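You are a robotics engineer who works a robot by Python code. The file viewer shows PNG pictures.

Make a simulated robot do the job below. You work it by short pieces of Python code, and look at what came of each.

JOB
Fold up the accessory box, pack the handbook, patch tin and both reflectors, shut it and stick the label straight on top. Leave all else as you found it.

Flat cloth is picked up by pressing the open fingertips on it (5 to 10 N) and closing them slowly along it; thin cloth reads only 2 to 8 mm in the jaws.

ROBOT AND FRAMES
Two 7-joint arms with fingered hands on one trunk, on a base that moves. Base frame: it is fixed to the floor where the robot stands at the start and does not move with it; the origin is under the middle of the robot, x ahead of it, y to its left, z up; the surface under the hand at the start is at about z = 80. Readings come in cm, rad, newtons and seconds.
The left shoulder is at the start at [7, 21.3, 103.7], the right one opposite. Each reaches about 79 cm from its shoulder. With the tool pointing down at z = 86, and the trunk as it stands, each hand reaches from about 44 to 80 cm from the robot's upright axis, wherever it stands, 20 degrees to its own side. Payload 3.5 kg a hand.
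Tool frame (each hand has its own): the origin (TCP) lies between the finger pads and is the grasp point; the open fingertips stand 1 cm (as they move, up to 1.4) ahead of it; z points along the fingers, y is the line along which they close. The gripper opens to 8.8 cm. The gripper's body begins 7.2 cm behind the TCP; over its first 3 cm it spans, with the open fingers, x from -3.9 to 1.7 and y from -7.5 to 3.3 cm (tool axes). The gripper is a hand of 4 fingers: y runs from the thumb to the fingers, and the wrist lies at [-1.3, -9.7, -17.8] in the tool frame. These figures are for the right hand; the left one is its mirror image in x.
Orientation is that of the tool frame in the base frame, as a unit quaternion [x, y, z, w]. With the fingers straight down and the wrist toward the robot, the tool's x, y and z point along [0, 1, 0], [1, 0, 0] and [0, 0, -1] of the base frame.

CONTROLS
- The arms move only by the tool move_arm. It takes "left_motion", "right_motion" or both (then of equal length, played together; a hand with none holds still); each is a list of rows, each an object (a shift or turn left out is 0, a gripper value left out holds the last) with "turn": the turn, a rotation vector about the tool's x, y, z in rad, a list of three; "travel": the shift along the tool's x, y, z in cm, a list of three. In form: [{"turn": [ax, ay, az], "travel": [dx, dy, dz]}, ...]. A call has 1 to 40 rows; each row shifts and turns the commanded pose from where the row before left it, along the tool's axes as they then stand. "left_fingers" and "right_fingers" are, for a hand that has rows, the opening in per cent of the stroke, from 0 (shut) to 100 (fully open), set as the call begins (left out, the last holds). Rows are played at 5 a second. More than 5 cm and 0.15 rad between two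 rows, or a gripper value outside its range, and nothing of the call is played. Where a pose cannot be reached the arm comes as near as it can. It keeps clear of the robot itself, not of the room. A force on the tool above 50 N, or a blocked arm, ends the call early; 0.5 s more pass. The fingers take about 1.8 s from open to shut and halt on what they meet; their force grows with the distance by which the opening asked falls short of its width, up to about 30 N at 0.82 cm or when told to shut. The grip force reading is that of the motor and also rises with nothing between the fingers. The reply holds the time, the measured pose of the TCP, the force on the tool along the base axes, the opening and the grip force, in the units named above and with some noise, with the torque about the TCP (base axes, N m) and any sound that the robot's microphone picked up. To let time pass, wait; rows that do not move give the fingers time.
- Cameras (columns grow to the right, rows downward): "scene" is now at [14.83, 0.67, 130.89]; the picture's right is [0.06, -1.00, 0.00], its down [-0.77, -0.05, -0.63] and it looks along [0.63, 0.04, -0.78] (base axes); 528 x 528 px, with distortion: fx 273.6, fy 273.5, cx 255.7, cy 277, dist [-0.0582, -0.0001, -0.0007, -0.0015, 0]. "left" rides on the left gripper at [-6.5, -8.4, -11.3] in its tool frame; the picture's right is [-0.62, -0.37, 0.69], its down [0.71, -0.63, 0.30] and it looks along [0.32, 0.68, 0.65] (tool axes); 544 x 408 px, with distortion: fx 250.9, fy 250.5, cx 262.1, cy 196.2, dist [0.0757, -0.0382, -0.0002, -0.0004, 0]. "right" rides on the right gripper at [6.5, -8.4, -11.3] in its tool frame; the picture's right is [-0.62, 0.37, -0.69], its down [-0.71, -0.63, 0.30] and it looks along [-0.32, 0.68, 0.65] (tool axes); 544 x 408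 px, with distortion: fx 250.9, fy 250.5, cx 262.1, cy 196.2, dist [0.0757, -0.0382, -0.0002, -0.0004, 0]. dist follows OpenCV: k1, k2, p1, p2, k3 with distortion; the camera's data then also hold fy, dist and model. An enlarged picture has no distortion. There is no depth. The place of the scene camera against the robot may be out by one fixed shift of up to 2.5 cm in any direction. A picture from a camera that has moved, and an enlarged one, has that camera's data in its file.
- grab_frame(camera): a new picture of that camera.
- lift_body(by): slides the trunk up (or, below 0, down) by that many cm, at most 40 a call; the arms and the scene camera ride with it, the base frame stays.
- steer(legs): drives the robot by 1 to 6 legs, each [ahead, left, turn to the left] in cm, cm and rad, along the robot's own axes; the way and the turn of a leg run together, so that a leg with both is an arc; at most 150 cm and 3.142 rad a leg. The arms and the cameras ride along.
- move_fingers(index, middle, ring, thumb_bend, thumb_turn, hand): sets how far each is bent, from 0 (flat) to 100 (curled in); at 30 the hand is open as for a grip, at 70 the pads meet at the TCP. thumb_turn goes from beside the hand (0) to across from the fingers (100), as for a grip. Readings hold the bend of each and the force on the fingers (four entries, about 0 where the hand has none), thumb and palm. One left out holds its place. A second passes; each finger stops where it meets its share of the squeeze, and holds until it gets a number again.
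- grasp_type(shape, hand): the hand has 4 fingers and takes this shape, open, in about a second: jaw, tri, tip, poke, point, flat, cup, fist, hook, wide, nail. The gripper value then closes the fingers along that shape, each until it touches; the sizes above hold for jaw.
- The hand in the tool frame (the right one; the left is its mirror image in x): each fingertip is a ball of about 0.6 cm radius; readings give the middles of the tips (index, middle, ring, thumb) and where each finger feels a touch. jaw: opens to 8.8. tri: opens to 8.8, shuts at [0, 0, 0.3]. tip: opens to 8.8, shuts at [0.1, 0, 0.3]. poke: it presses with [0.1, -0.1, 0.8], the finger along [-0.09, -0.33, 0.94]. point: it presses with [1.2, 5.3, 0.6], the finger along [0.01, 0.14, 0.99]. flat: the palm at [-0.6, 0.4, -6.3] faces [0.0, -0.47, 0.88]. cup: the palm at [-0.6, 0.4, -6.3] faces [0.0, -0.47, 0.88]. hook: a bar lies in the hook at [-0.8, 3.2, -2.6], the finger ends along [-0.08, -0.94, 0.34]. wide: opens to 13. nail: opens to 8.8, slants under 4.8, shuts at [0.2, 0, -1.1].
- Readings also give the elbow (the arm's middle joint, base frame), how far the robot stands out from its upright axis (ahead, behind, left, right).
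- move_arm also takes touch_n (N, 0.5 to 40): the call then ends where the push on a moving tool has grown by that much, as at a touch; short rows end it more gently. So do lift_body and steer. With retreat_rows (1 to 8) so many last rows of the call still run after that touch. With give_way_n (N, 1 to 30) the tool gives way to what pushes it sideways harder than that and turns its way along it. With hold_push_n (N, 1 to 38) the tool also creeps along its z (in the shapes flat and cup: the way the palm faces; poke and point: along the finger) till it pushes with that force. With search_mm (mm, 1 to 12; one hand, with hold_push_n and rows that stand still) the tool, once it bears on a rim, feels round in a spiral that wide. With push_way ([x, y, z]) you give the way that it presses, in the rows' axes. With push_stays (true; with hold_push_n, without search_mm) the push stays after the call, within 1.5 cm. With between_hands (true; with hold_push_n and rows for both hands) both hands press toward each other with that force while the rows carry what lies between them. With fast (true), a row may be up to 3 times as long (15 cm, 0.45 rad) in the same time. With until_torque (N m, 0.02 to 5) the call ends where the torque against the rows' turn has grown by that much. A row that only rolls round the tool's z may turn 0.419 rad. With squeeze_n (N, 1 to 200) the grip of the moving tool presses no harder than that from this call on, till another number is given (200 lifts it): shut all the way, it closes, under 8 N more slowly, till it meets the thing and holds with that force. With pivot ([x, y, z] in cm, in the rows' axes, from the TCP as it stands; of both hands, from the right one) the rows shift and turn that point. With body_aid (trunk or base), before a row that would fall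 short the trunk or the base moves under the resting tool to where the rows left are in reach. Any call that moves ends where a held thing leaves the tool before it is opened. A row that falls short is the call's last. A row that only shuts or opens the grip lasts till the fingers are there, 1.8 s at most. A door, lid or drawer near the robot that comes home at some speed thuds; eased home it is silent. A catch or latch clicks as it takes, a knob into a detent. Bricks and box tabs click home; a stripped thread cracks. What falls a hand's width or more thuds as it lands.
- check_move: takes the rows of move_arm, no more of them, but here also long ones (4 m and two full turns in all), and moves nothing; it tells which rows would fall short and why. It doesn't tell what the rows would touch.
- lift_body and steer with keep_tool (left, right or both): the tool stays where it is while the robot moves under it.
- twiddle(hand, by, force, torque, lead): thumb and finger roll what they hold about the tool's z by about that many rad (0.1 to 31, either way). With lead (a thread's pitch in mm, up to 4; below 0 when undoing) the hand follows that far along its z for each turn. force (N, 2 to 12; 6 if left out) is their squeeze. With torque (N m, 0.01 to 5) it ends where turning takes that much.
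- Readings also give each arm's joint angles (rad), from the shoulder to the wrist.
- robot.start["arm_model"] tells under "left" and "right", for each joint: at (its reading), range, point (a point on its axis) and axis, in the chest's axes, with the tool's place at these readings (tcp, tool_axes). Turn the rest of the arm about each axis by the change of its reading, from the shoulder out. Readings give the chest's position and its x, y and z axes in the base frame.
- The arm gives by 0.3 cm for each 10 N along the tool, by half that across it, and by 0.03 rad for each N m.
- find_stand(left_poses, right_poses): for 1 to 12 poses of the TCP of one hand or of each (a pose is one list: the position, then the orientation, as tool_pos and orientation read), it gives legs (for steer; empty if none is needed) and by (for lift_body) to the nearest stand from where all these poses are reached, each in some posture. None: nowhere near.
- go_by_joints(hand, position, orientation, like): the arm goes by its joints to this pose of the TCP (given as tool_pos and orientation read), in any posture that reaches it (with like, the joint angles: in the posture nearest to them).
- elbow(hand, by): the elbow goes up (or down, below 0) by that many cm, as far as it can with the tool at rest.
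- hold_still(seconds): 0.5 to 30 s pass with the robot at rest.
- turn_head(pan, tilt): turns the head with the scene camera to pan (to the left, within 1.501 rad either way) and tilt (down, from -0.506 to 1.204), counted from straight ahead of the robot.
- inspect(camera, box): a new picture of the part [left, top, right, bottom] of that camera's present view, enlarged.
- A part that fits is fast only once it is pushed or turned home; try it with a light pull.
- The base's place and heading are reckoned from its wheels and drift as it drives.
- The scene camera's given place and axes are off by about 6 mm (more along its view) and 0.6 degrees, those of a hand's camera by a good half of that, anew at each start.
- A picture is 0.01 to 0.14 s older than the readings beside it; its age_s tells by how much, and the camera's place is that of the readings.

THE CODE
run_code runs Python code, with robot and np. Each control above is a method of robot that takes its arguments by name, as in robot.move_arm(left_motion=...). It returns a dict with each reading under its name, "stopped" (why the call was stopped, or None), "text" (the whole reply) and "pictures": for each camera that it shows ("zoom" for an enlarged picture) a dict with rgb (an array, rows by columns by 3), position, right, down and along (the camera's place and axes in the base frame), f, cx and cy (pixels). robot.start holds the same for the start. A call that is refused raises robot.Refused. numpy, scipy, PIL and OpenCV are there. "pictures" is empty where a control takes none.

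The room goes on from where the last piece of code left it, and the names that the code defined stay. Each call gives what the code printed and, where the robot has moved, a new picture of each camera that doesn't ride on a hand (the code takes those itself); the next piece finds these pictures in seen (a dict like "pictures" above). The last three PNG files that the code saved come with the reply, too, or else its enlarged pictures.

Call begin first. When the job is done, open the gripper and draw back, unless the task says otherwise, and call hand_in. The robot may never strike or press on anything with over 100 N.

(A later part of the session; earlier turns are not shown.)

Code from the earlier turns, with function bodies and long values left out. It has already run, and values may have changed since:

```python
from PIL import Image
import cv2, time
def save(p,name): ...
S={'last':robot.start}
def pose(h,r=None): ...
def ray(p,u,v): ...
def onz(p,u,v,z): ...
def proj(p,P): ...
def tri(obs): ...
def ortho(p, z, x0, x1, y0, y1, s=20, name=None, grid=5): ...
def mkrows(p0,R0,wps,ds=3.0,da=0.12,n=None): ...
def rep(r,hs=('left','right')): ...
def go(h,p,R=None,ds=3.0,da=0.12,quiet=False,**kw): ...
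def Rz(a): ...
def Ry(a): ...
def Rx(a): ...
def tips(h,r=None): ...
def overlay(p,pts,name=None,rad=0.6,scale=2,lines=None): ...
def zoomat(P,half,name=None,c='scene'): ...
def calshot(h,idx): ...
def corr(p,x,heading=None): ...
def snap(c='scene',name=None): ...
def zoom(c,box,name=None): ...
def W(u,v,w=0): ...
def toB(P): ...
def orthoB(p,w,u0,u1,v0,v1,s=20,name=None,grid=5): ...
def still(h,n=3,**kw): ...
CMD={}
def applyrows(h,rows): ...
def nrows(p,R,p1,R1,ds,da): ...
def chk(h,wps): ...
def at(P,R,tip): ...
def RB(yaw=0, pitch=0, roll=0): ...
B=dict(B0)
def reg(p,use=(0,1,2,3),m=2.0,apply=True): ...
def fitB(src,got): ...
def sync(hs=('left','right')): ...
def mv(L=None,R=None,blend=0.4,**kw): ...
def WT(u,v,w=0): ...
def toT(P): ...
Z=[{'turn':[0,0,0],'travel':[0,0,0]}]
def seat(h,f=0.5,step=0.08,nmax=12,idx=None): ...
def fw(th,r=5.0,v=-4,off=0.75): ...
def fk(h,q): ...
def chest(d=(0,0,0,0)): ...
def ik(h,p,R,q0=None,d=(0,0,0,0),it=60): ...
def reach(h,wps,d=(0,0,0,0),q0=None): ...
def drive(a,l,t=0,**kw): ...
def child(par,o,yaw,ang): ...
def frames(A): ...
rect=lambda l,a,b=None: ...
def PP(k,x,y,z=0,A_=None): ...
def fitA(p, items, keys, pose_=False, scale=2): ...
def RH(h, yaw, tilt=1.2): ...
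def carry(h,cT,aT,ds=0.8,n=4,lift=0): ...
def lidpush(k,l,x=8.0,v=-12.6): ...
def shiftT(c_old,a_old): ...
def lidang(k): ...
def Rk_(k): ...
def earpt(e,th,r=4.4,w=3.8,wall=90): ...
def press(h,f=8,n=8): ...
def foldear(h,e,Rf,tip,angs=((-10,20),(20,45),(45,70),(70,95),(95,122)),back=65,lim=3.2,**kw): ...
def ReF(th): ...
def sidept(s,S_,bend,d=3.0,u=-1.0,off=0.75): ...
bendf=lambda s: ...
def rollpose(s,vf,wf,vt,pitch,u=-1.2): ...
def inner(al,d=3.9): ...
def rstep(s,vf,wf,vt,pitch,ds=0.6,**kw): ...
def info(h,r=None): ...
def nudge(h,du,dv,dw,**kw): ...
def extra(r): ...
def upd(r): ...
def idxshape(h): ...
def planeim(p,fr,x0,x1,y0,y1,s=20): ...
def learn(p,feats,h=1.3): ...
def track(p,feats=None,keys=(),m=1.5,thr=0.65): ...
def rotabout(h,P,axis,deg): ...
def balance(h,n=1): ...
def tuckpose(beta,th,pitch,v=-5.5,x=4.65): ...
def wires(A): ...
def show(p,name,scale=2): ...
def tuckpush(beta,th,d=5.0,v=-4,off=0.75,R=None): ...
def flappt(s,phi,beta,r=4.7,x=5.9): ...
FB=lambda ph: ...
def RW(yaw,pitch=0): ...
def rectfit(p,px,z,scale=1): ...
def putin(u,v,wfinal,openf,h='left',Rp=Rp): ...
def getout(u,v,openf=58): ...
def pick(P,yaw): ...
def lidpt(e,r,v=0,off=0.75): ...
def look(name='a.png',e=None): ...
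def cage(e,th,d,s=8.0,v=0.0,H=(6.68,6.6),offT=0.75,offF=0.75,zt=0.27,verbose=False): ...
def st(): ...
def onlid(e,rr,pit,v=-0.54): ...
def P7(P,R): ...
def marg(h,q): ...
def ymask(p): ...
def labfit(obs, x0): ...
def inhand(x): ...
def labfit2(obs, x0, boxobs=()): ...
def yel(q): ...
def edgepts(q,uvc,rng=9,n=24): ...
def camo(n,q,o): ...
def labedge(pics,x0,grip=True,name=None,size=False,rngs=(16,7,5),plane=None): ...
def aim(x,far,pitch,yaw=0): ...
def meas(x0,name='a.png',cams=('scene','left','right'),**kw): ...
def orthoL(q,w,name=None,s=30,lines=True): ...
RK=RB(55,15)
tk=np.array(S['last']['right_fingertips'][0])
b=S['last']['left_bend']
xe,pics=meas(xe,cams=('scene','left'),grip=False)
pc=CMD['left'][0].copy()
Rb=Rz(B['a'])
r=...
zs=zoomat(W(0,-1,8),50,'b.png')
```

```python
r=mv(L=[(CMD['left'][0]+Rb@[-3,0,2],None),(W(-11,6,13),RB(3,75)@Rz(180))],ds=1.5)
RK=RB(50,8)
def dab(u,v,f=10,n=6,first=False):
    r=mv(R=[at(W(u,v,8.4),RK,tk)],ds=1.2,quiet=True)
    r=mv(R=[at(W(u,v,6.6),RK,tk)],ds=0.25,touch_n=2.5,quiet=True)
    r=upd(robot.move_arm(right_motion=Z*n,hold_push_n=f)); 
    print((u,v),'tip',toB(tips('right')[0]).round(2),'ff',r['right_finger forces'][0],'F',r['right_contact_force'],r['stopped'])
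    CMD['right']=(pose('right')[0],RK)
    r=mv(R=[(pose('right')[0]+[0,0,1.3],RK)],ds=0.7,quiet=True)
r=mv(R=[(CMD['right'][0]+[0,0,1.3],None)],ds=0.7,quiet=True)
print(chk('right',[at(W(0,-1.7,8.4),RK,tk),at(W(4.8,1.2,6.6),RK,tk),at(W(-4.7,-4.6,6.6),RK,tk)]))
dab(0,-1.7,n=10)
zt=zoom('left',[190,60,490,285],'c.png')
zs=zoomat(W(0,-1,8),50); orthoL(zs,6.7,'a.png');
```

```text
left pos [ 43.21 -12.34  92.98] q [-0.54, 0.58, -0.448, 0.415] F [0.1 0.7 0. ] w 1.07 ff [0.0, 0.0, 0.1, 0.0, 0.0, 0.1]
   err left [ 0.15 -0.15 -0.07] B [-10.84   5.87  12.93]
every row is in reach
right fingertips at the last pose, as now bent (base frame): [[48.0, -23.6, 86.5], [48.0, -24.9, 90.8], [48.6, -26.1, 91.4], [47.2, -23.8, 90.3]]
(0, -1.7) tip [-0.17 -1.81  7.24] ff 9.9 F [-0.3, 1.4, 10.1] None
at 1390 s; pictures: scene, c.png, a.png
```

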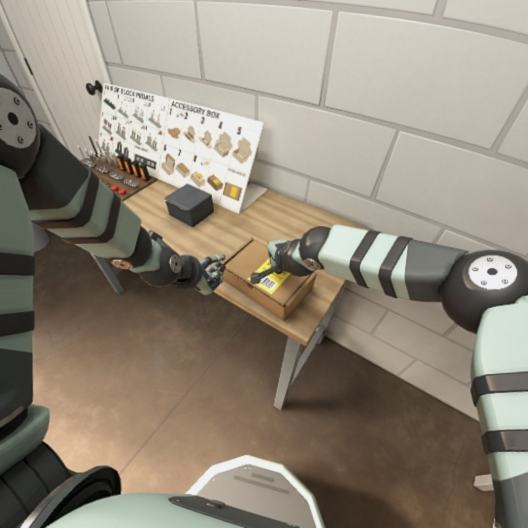

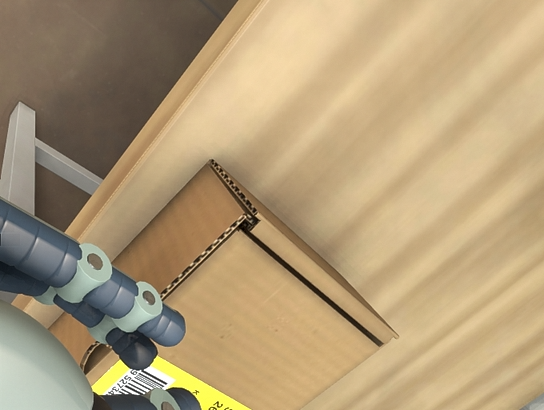

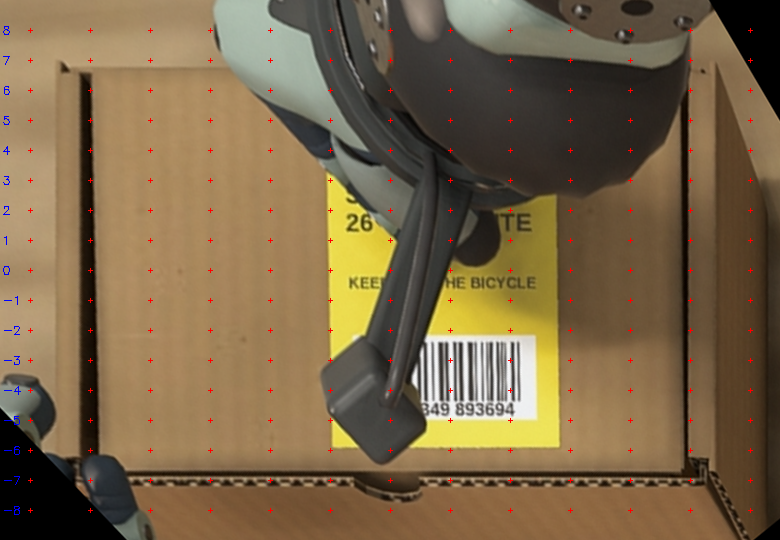

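```python
r=mv(L=[(W(-12,12,14),RB(5,75)@Rz(180))],ds=2,quiet=True)
for u,vs in ((4.7,(-4.5,-1.7,1.1)),(1.6,(1.1,-1.7,-4.5)),(-1.6,(-4.5,-1.7,1.1)),(-4.7,(1.1,-1.7,-4.5))):
    for v in vs: dab(u,v,f=10,n=7)
r=mv(R=[at(W(-2,-12,13),RK,tk),at(W(0,-22,16),RK,tk)],ds=2.5)
zs=zoomat(W(0,-1,6),56,'b.png'); orthoL(zs,6.7,'a.png');
```

```text
(4.7, -4.5) tip [ 4.7  -4.76  7.19] ff 9.5 F [-0.5, -0.5, 11.0] None
(4.7, -1.7) tip [ 4.63 -1.89  7.16] ff 8.9 F [-1.2, -0.2, 7.9] None
(4.7, 1.1) tip [4.64 0.96 7.3 ] ff 10.5 F [-0.8, 2.2, 10.8] None
(1.6, 1.1) tip [1.67 0.98 7.19] ff 9.5 F [-0.9, 2.5, 9.1] None
(1.6, -1.7) tip [ 1.5  -1.78  7.07] ff 10.1 F [-0.8, 1.9, 9.6] None
(1.6, -4.5) tip [ 1.54 -4.85  7.16] ff 9.8 F [0.7, 0.6, 11.2] None
(-1.6, -4.5) tip [-1.64 -4.62  6.97] ff 9.3 F [0.3, -0.3, 9.4] None
(-1.6, -1.7) tip [-1.77 -2.    7.06] ff 10.3 F [-0.3, 0.3, 11.0] None
(-1.6, 1.1) tip [-1.61  0.95  7.01] ff 8.4 F [1.6, 2.3, 8.4] None
(-4.7, 1.1) tip [-4.86  0.85  6.9 ] ff 10.0 F [-0.1, -0.2, 10.0] None
(-4.7, -1.7) tip [-4.57 -1.81  6.9 ] ff 9.9 F [-0.1, 0.7, 9.5] None
(-4.7, -4.5) tip [-5.07 -4.76  6.93] ff 9.2 F [-1.4, -0.8, 9.1] None
right pos [ 50.8  -41.72  96.01] q [0.398, 0.915, 0.063, 0.028] F [ 0.1 -0.2 -0.2] w 0.0 ff [0.1, 0.1, 0.0, 0.0, 0.1, 0.0]
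   err right [ 0.23 -0.14 -0.26] B [  0.31 -22.35  15.96]
at 1457 s; pictures: scene, b.png, a.png
```

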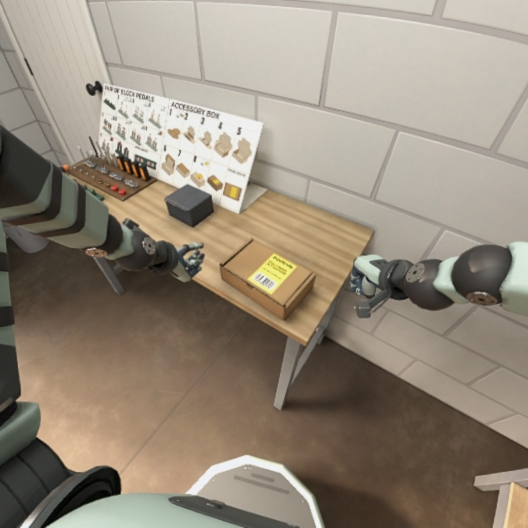

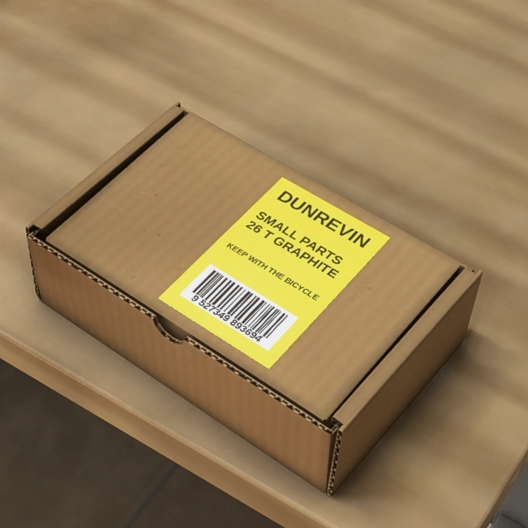

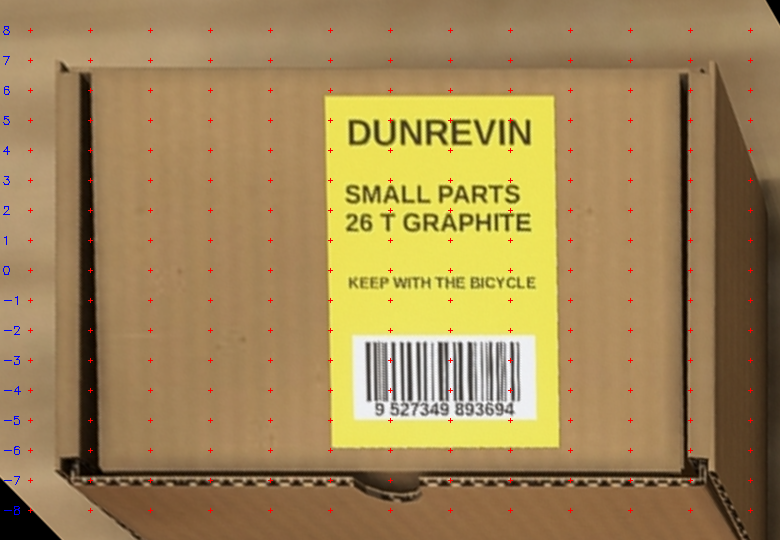

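```python
ref=orthoL(zs,6.6,lines=False)
r=mv(R=[at(W(0,-8,12),RK,tk),at(W(0,-1.0,8.4),RK,tk)],ds=2.5,quiet=True)
r=mv(R=[at(W(0,-1.0,6.6),RK,tk)],ds=0.25,touch_n=2,quiet=True)
r=upd(robot.move_arm(right_motion=Z*4,hold_push_n=4)); CMD['right']=pose('right')
print(toB(tips('right')[0]).round(2),r['right_finger forces'][0])
r=mv(R=[(CMD['right'][0]+Rb@[0,-0.9,0],None)],ds=0.1,hold_push_n=4); print(toB(tips('right')[0]).round(2))
r=mv(R=[(pose('right')[0]+[0,0,1.5],RK),at(W(-2,-12,13),RK,tk),at(W(0,-22,16),RK,tk)],ds=2,quiet=True)
zs=zoomat(W(0,-1,6),56); new=orthoL(zs,6.6,lines=False); Image.fromarray(np.vstack([ref,new])).save('a.png')
def shift(a,b,y0,y1,x0,x1,m=30):
    ga,gb=[cv2.cvtColor(i,cv2.COLOR_RGB2GRAY).astype(np.float32) for i in (a,b)]
    sc=cv2.matchTemplate(gb[y0-m:y1+m,x0-m:x1+m],ga[y0:y1,x0:x1],cv2.TM_CCOEFF_NORMED); _,mx,_,l=cv2.minMaxLoc(sc); return round(mx,2),(l[0]-m)/30,(l[1]-m)/30
print('label',shift(ref,new,110,430,340,545),'box notch',shift(ref,new,468,505,330,450),'box corner',shift(ref,new,440,500,660,730))
```

```text
[-0.04 -1.16  7.23] 5.3
right pos [ 53.06 -21.48  87.52] q [0.399, 0.914, 0.066, 0.027] F [1.5 1.1 3.9] w 0.0 ff [4.2, 0.0, 0.0, 0.0, 0.0, 0.0]
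   err right [0. 0. 0.] B [ 0.06 -1.99  7.47]
[ 0.06 -1.73  7.17]
label (0.98, 0.0, 0.0) box notch (0.99, 0.0, 0.0) box corner (0.99, 0.0, 0.0)
at 1468 s; pictures: scene, a.png
```

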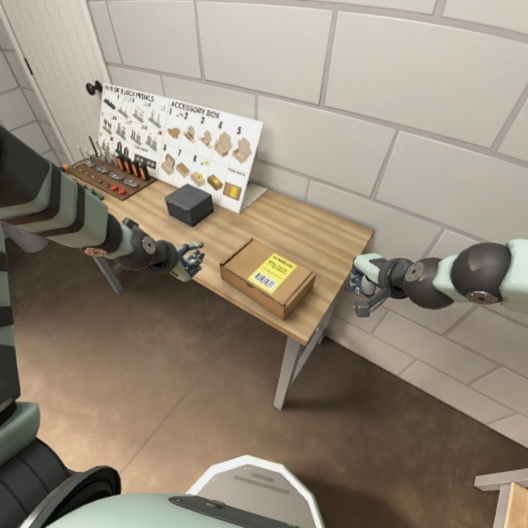

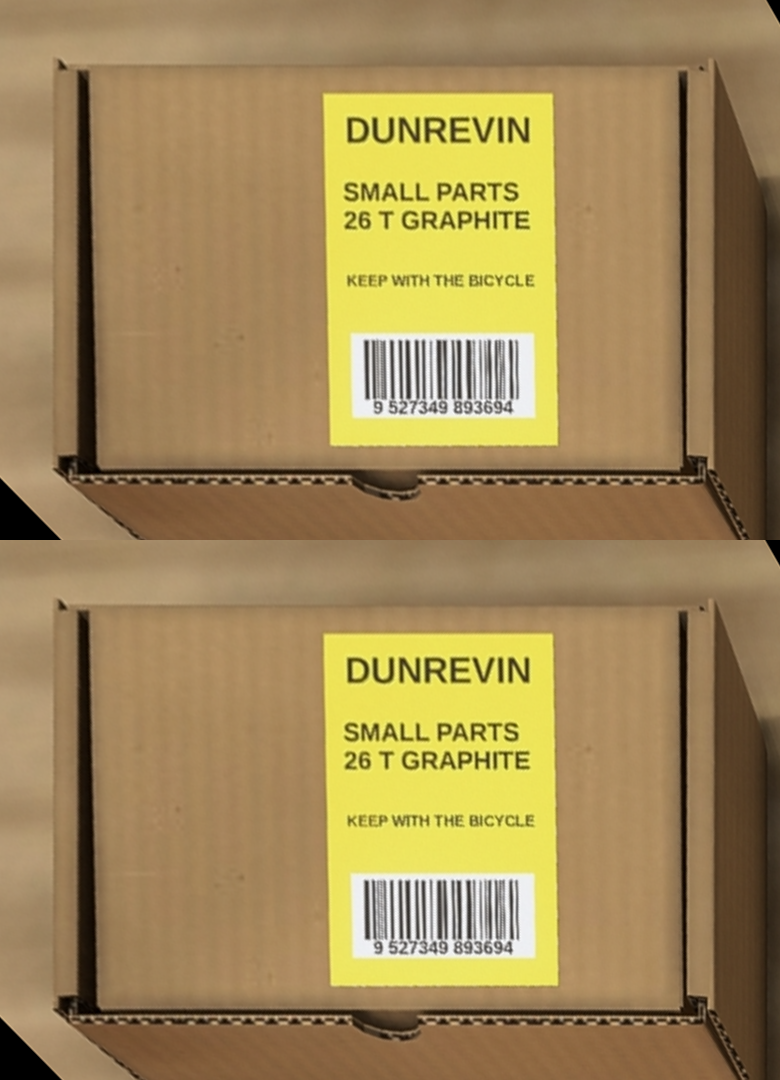

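```python
r=mv(R=[at(W(0,-8,12),RK,tk)],ds=2.5,quiet=True)
dab(0,-1.7,f=15,n=12)
r=mv(R=[at(W(-2,-12,14),RK,tk),(W(-10,-24,20),RB(45,8))],ds=2.5,quiet=True)
r=mv(L=[(W(-15,14,19),RB(8,75)@Rz(180))],ds=2,quiet=True)
upd(robot.grasp_type(shape='jaw',hand='right')); upd(robot.grasp_type(shape='jaw',hand='left'))
r=still('left',3,fingers=100); r=still('right',3,fingers=100); rep(r)
drive(0,0,-0.36); drive(-8,25,0)
r=upd(robot.turn_head(pan=0.15,tilt=0.7)); rep(r)
z=zoomat(W(0,0,5),50,'a.png')
z=zoomat([62,40,84],100,'b.png')
```

```text
(0, -1.7) tip [ 0.05 -1.74  7.01] ff 14.2 F [-0.1, 1.6, 14.5] None
left pos [40.13 -4.   99.13] q [0.566, -0.557, 0.43, -0.43] F [-0.1 -0.1 -0.3] w 8.01 ff [0.0, 0.0, 0.0, 0.1, 0.0, 0.1]
right pos [ 40.35 -42.38  99.53] q [0.439, 0.895, 0.065, 0.032] F [-0.9  0.3 -0.4] w 8.79 ff [0.1, 0.0, 0.1, 0.0, 0.0, 0.0]
base [-2.58, -48.22, -0.045] None
base [-9.58, -23.54, -0.042] None
left pos [45.85  3.2  99.07] q [-0.458, 0.647, -0.5, 0.348] F [-1.1  0.6 -0.9] w 8.01 ff [0.0, 0.1, 0.0, 0.1, 0.0, 0.1]
right pos [ 32.71 -32.77  99.45] q [0.591, 0.804, 0.058, 0.043] F [-0.4  0.9 -0.1] w 8.79 ff [0.1, 0.0, 0.1, 0.0, 0.1, 0.0]
at 1492 s; pictures: scene, a.png, b.png
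```

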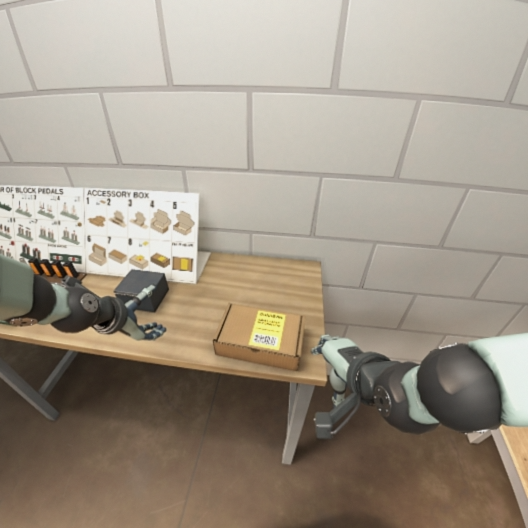

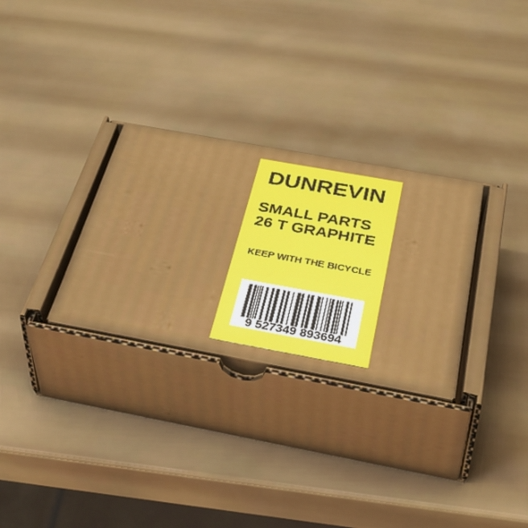

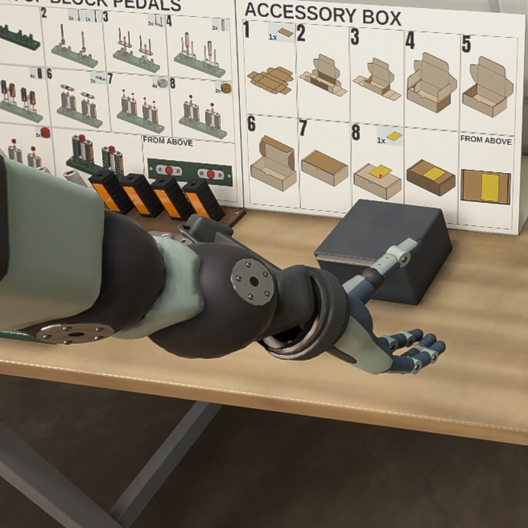

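```python
drive(-10,0,0)
r=mv(L=[(pose('left')[0]+[-4,-8,0],None)],ds=2,quiet=True)
r=upd(robot.turn_head(pan=0.4,tilt=0.65))
r=upd(robot.hold_still(seconds=8)); rep(r)
z=zoomat(W(0,0,5),45,'a.png')
z=zoomat([62,45,84],80,'b.png')
```

```text
base [-19.44, -22.95, -0.045] None
left pos [31.83 -4.45 99.05] q [-0.458, 0.648, -0.5, 0.347] F [0.8 0.2 0.2] w 8.01 ff [0.0, 0.0, 0.0, 0.0, 0.1, 0.1]
right pos [ 22.4  -32.44  99.62] q [0.592, 0.803, 0.058, 0.043] F [ 0.   0.4 -0.3] w 8.79 ff [0.0, 0.0, 0.0, 0.1, 0.0, 0.0]
at 1508 s; pictures: scene, a.png, b.png
```

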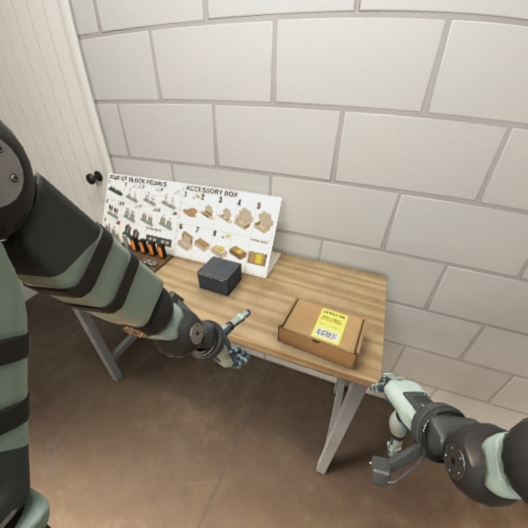

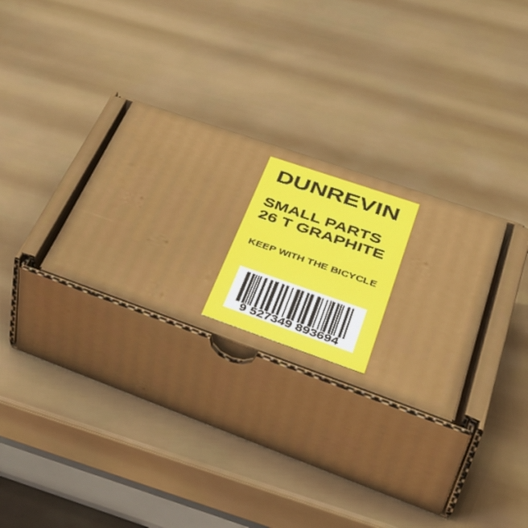

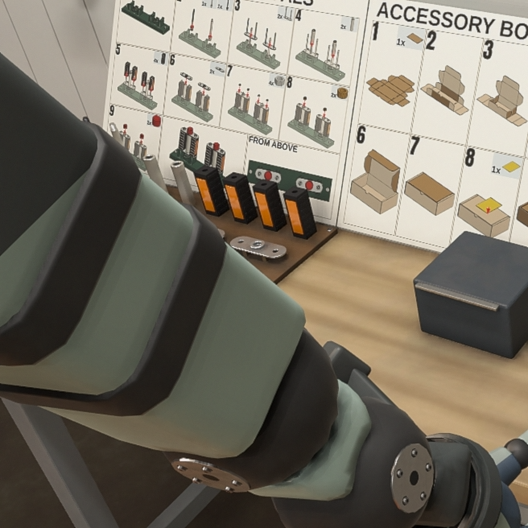

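Request:
hand_in()

```text
Handed in.
```

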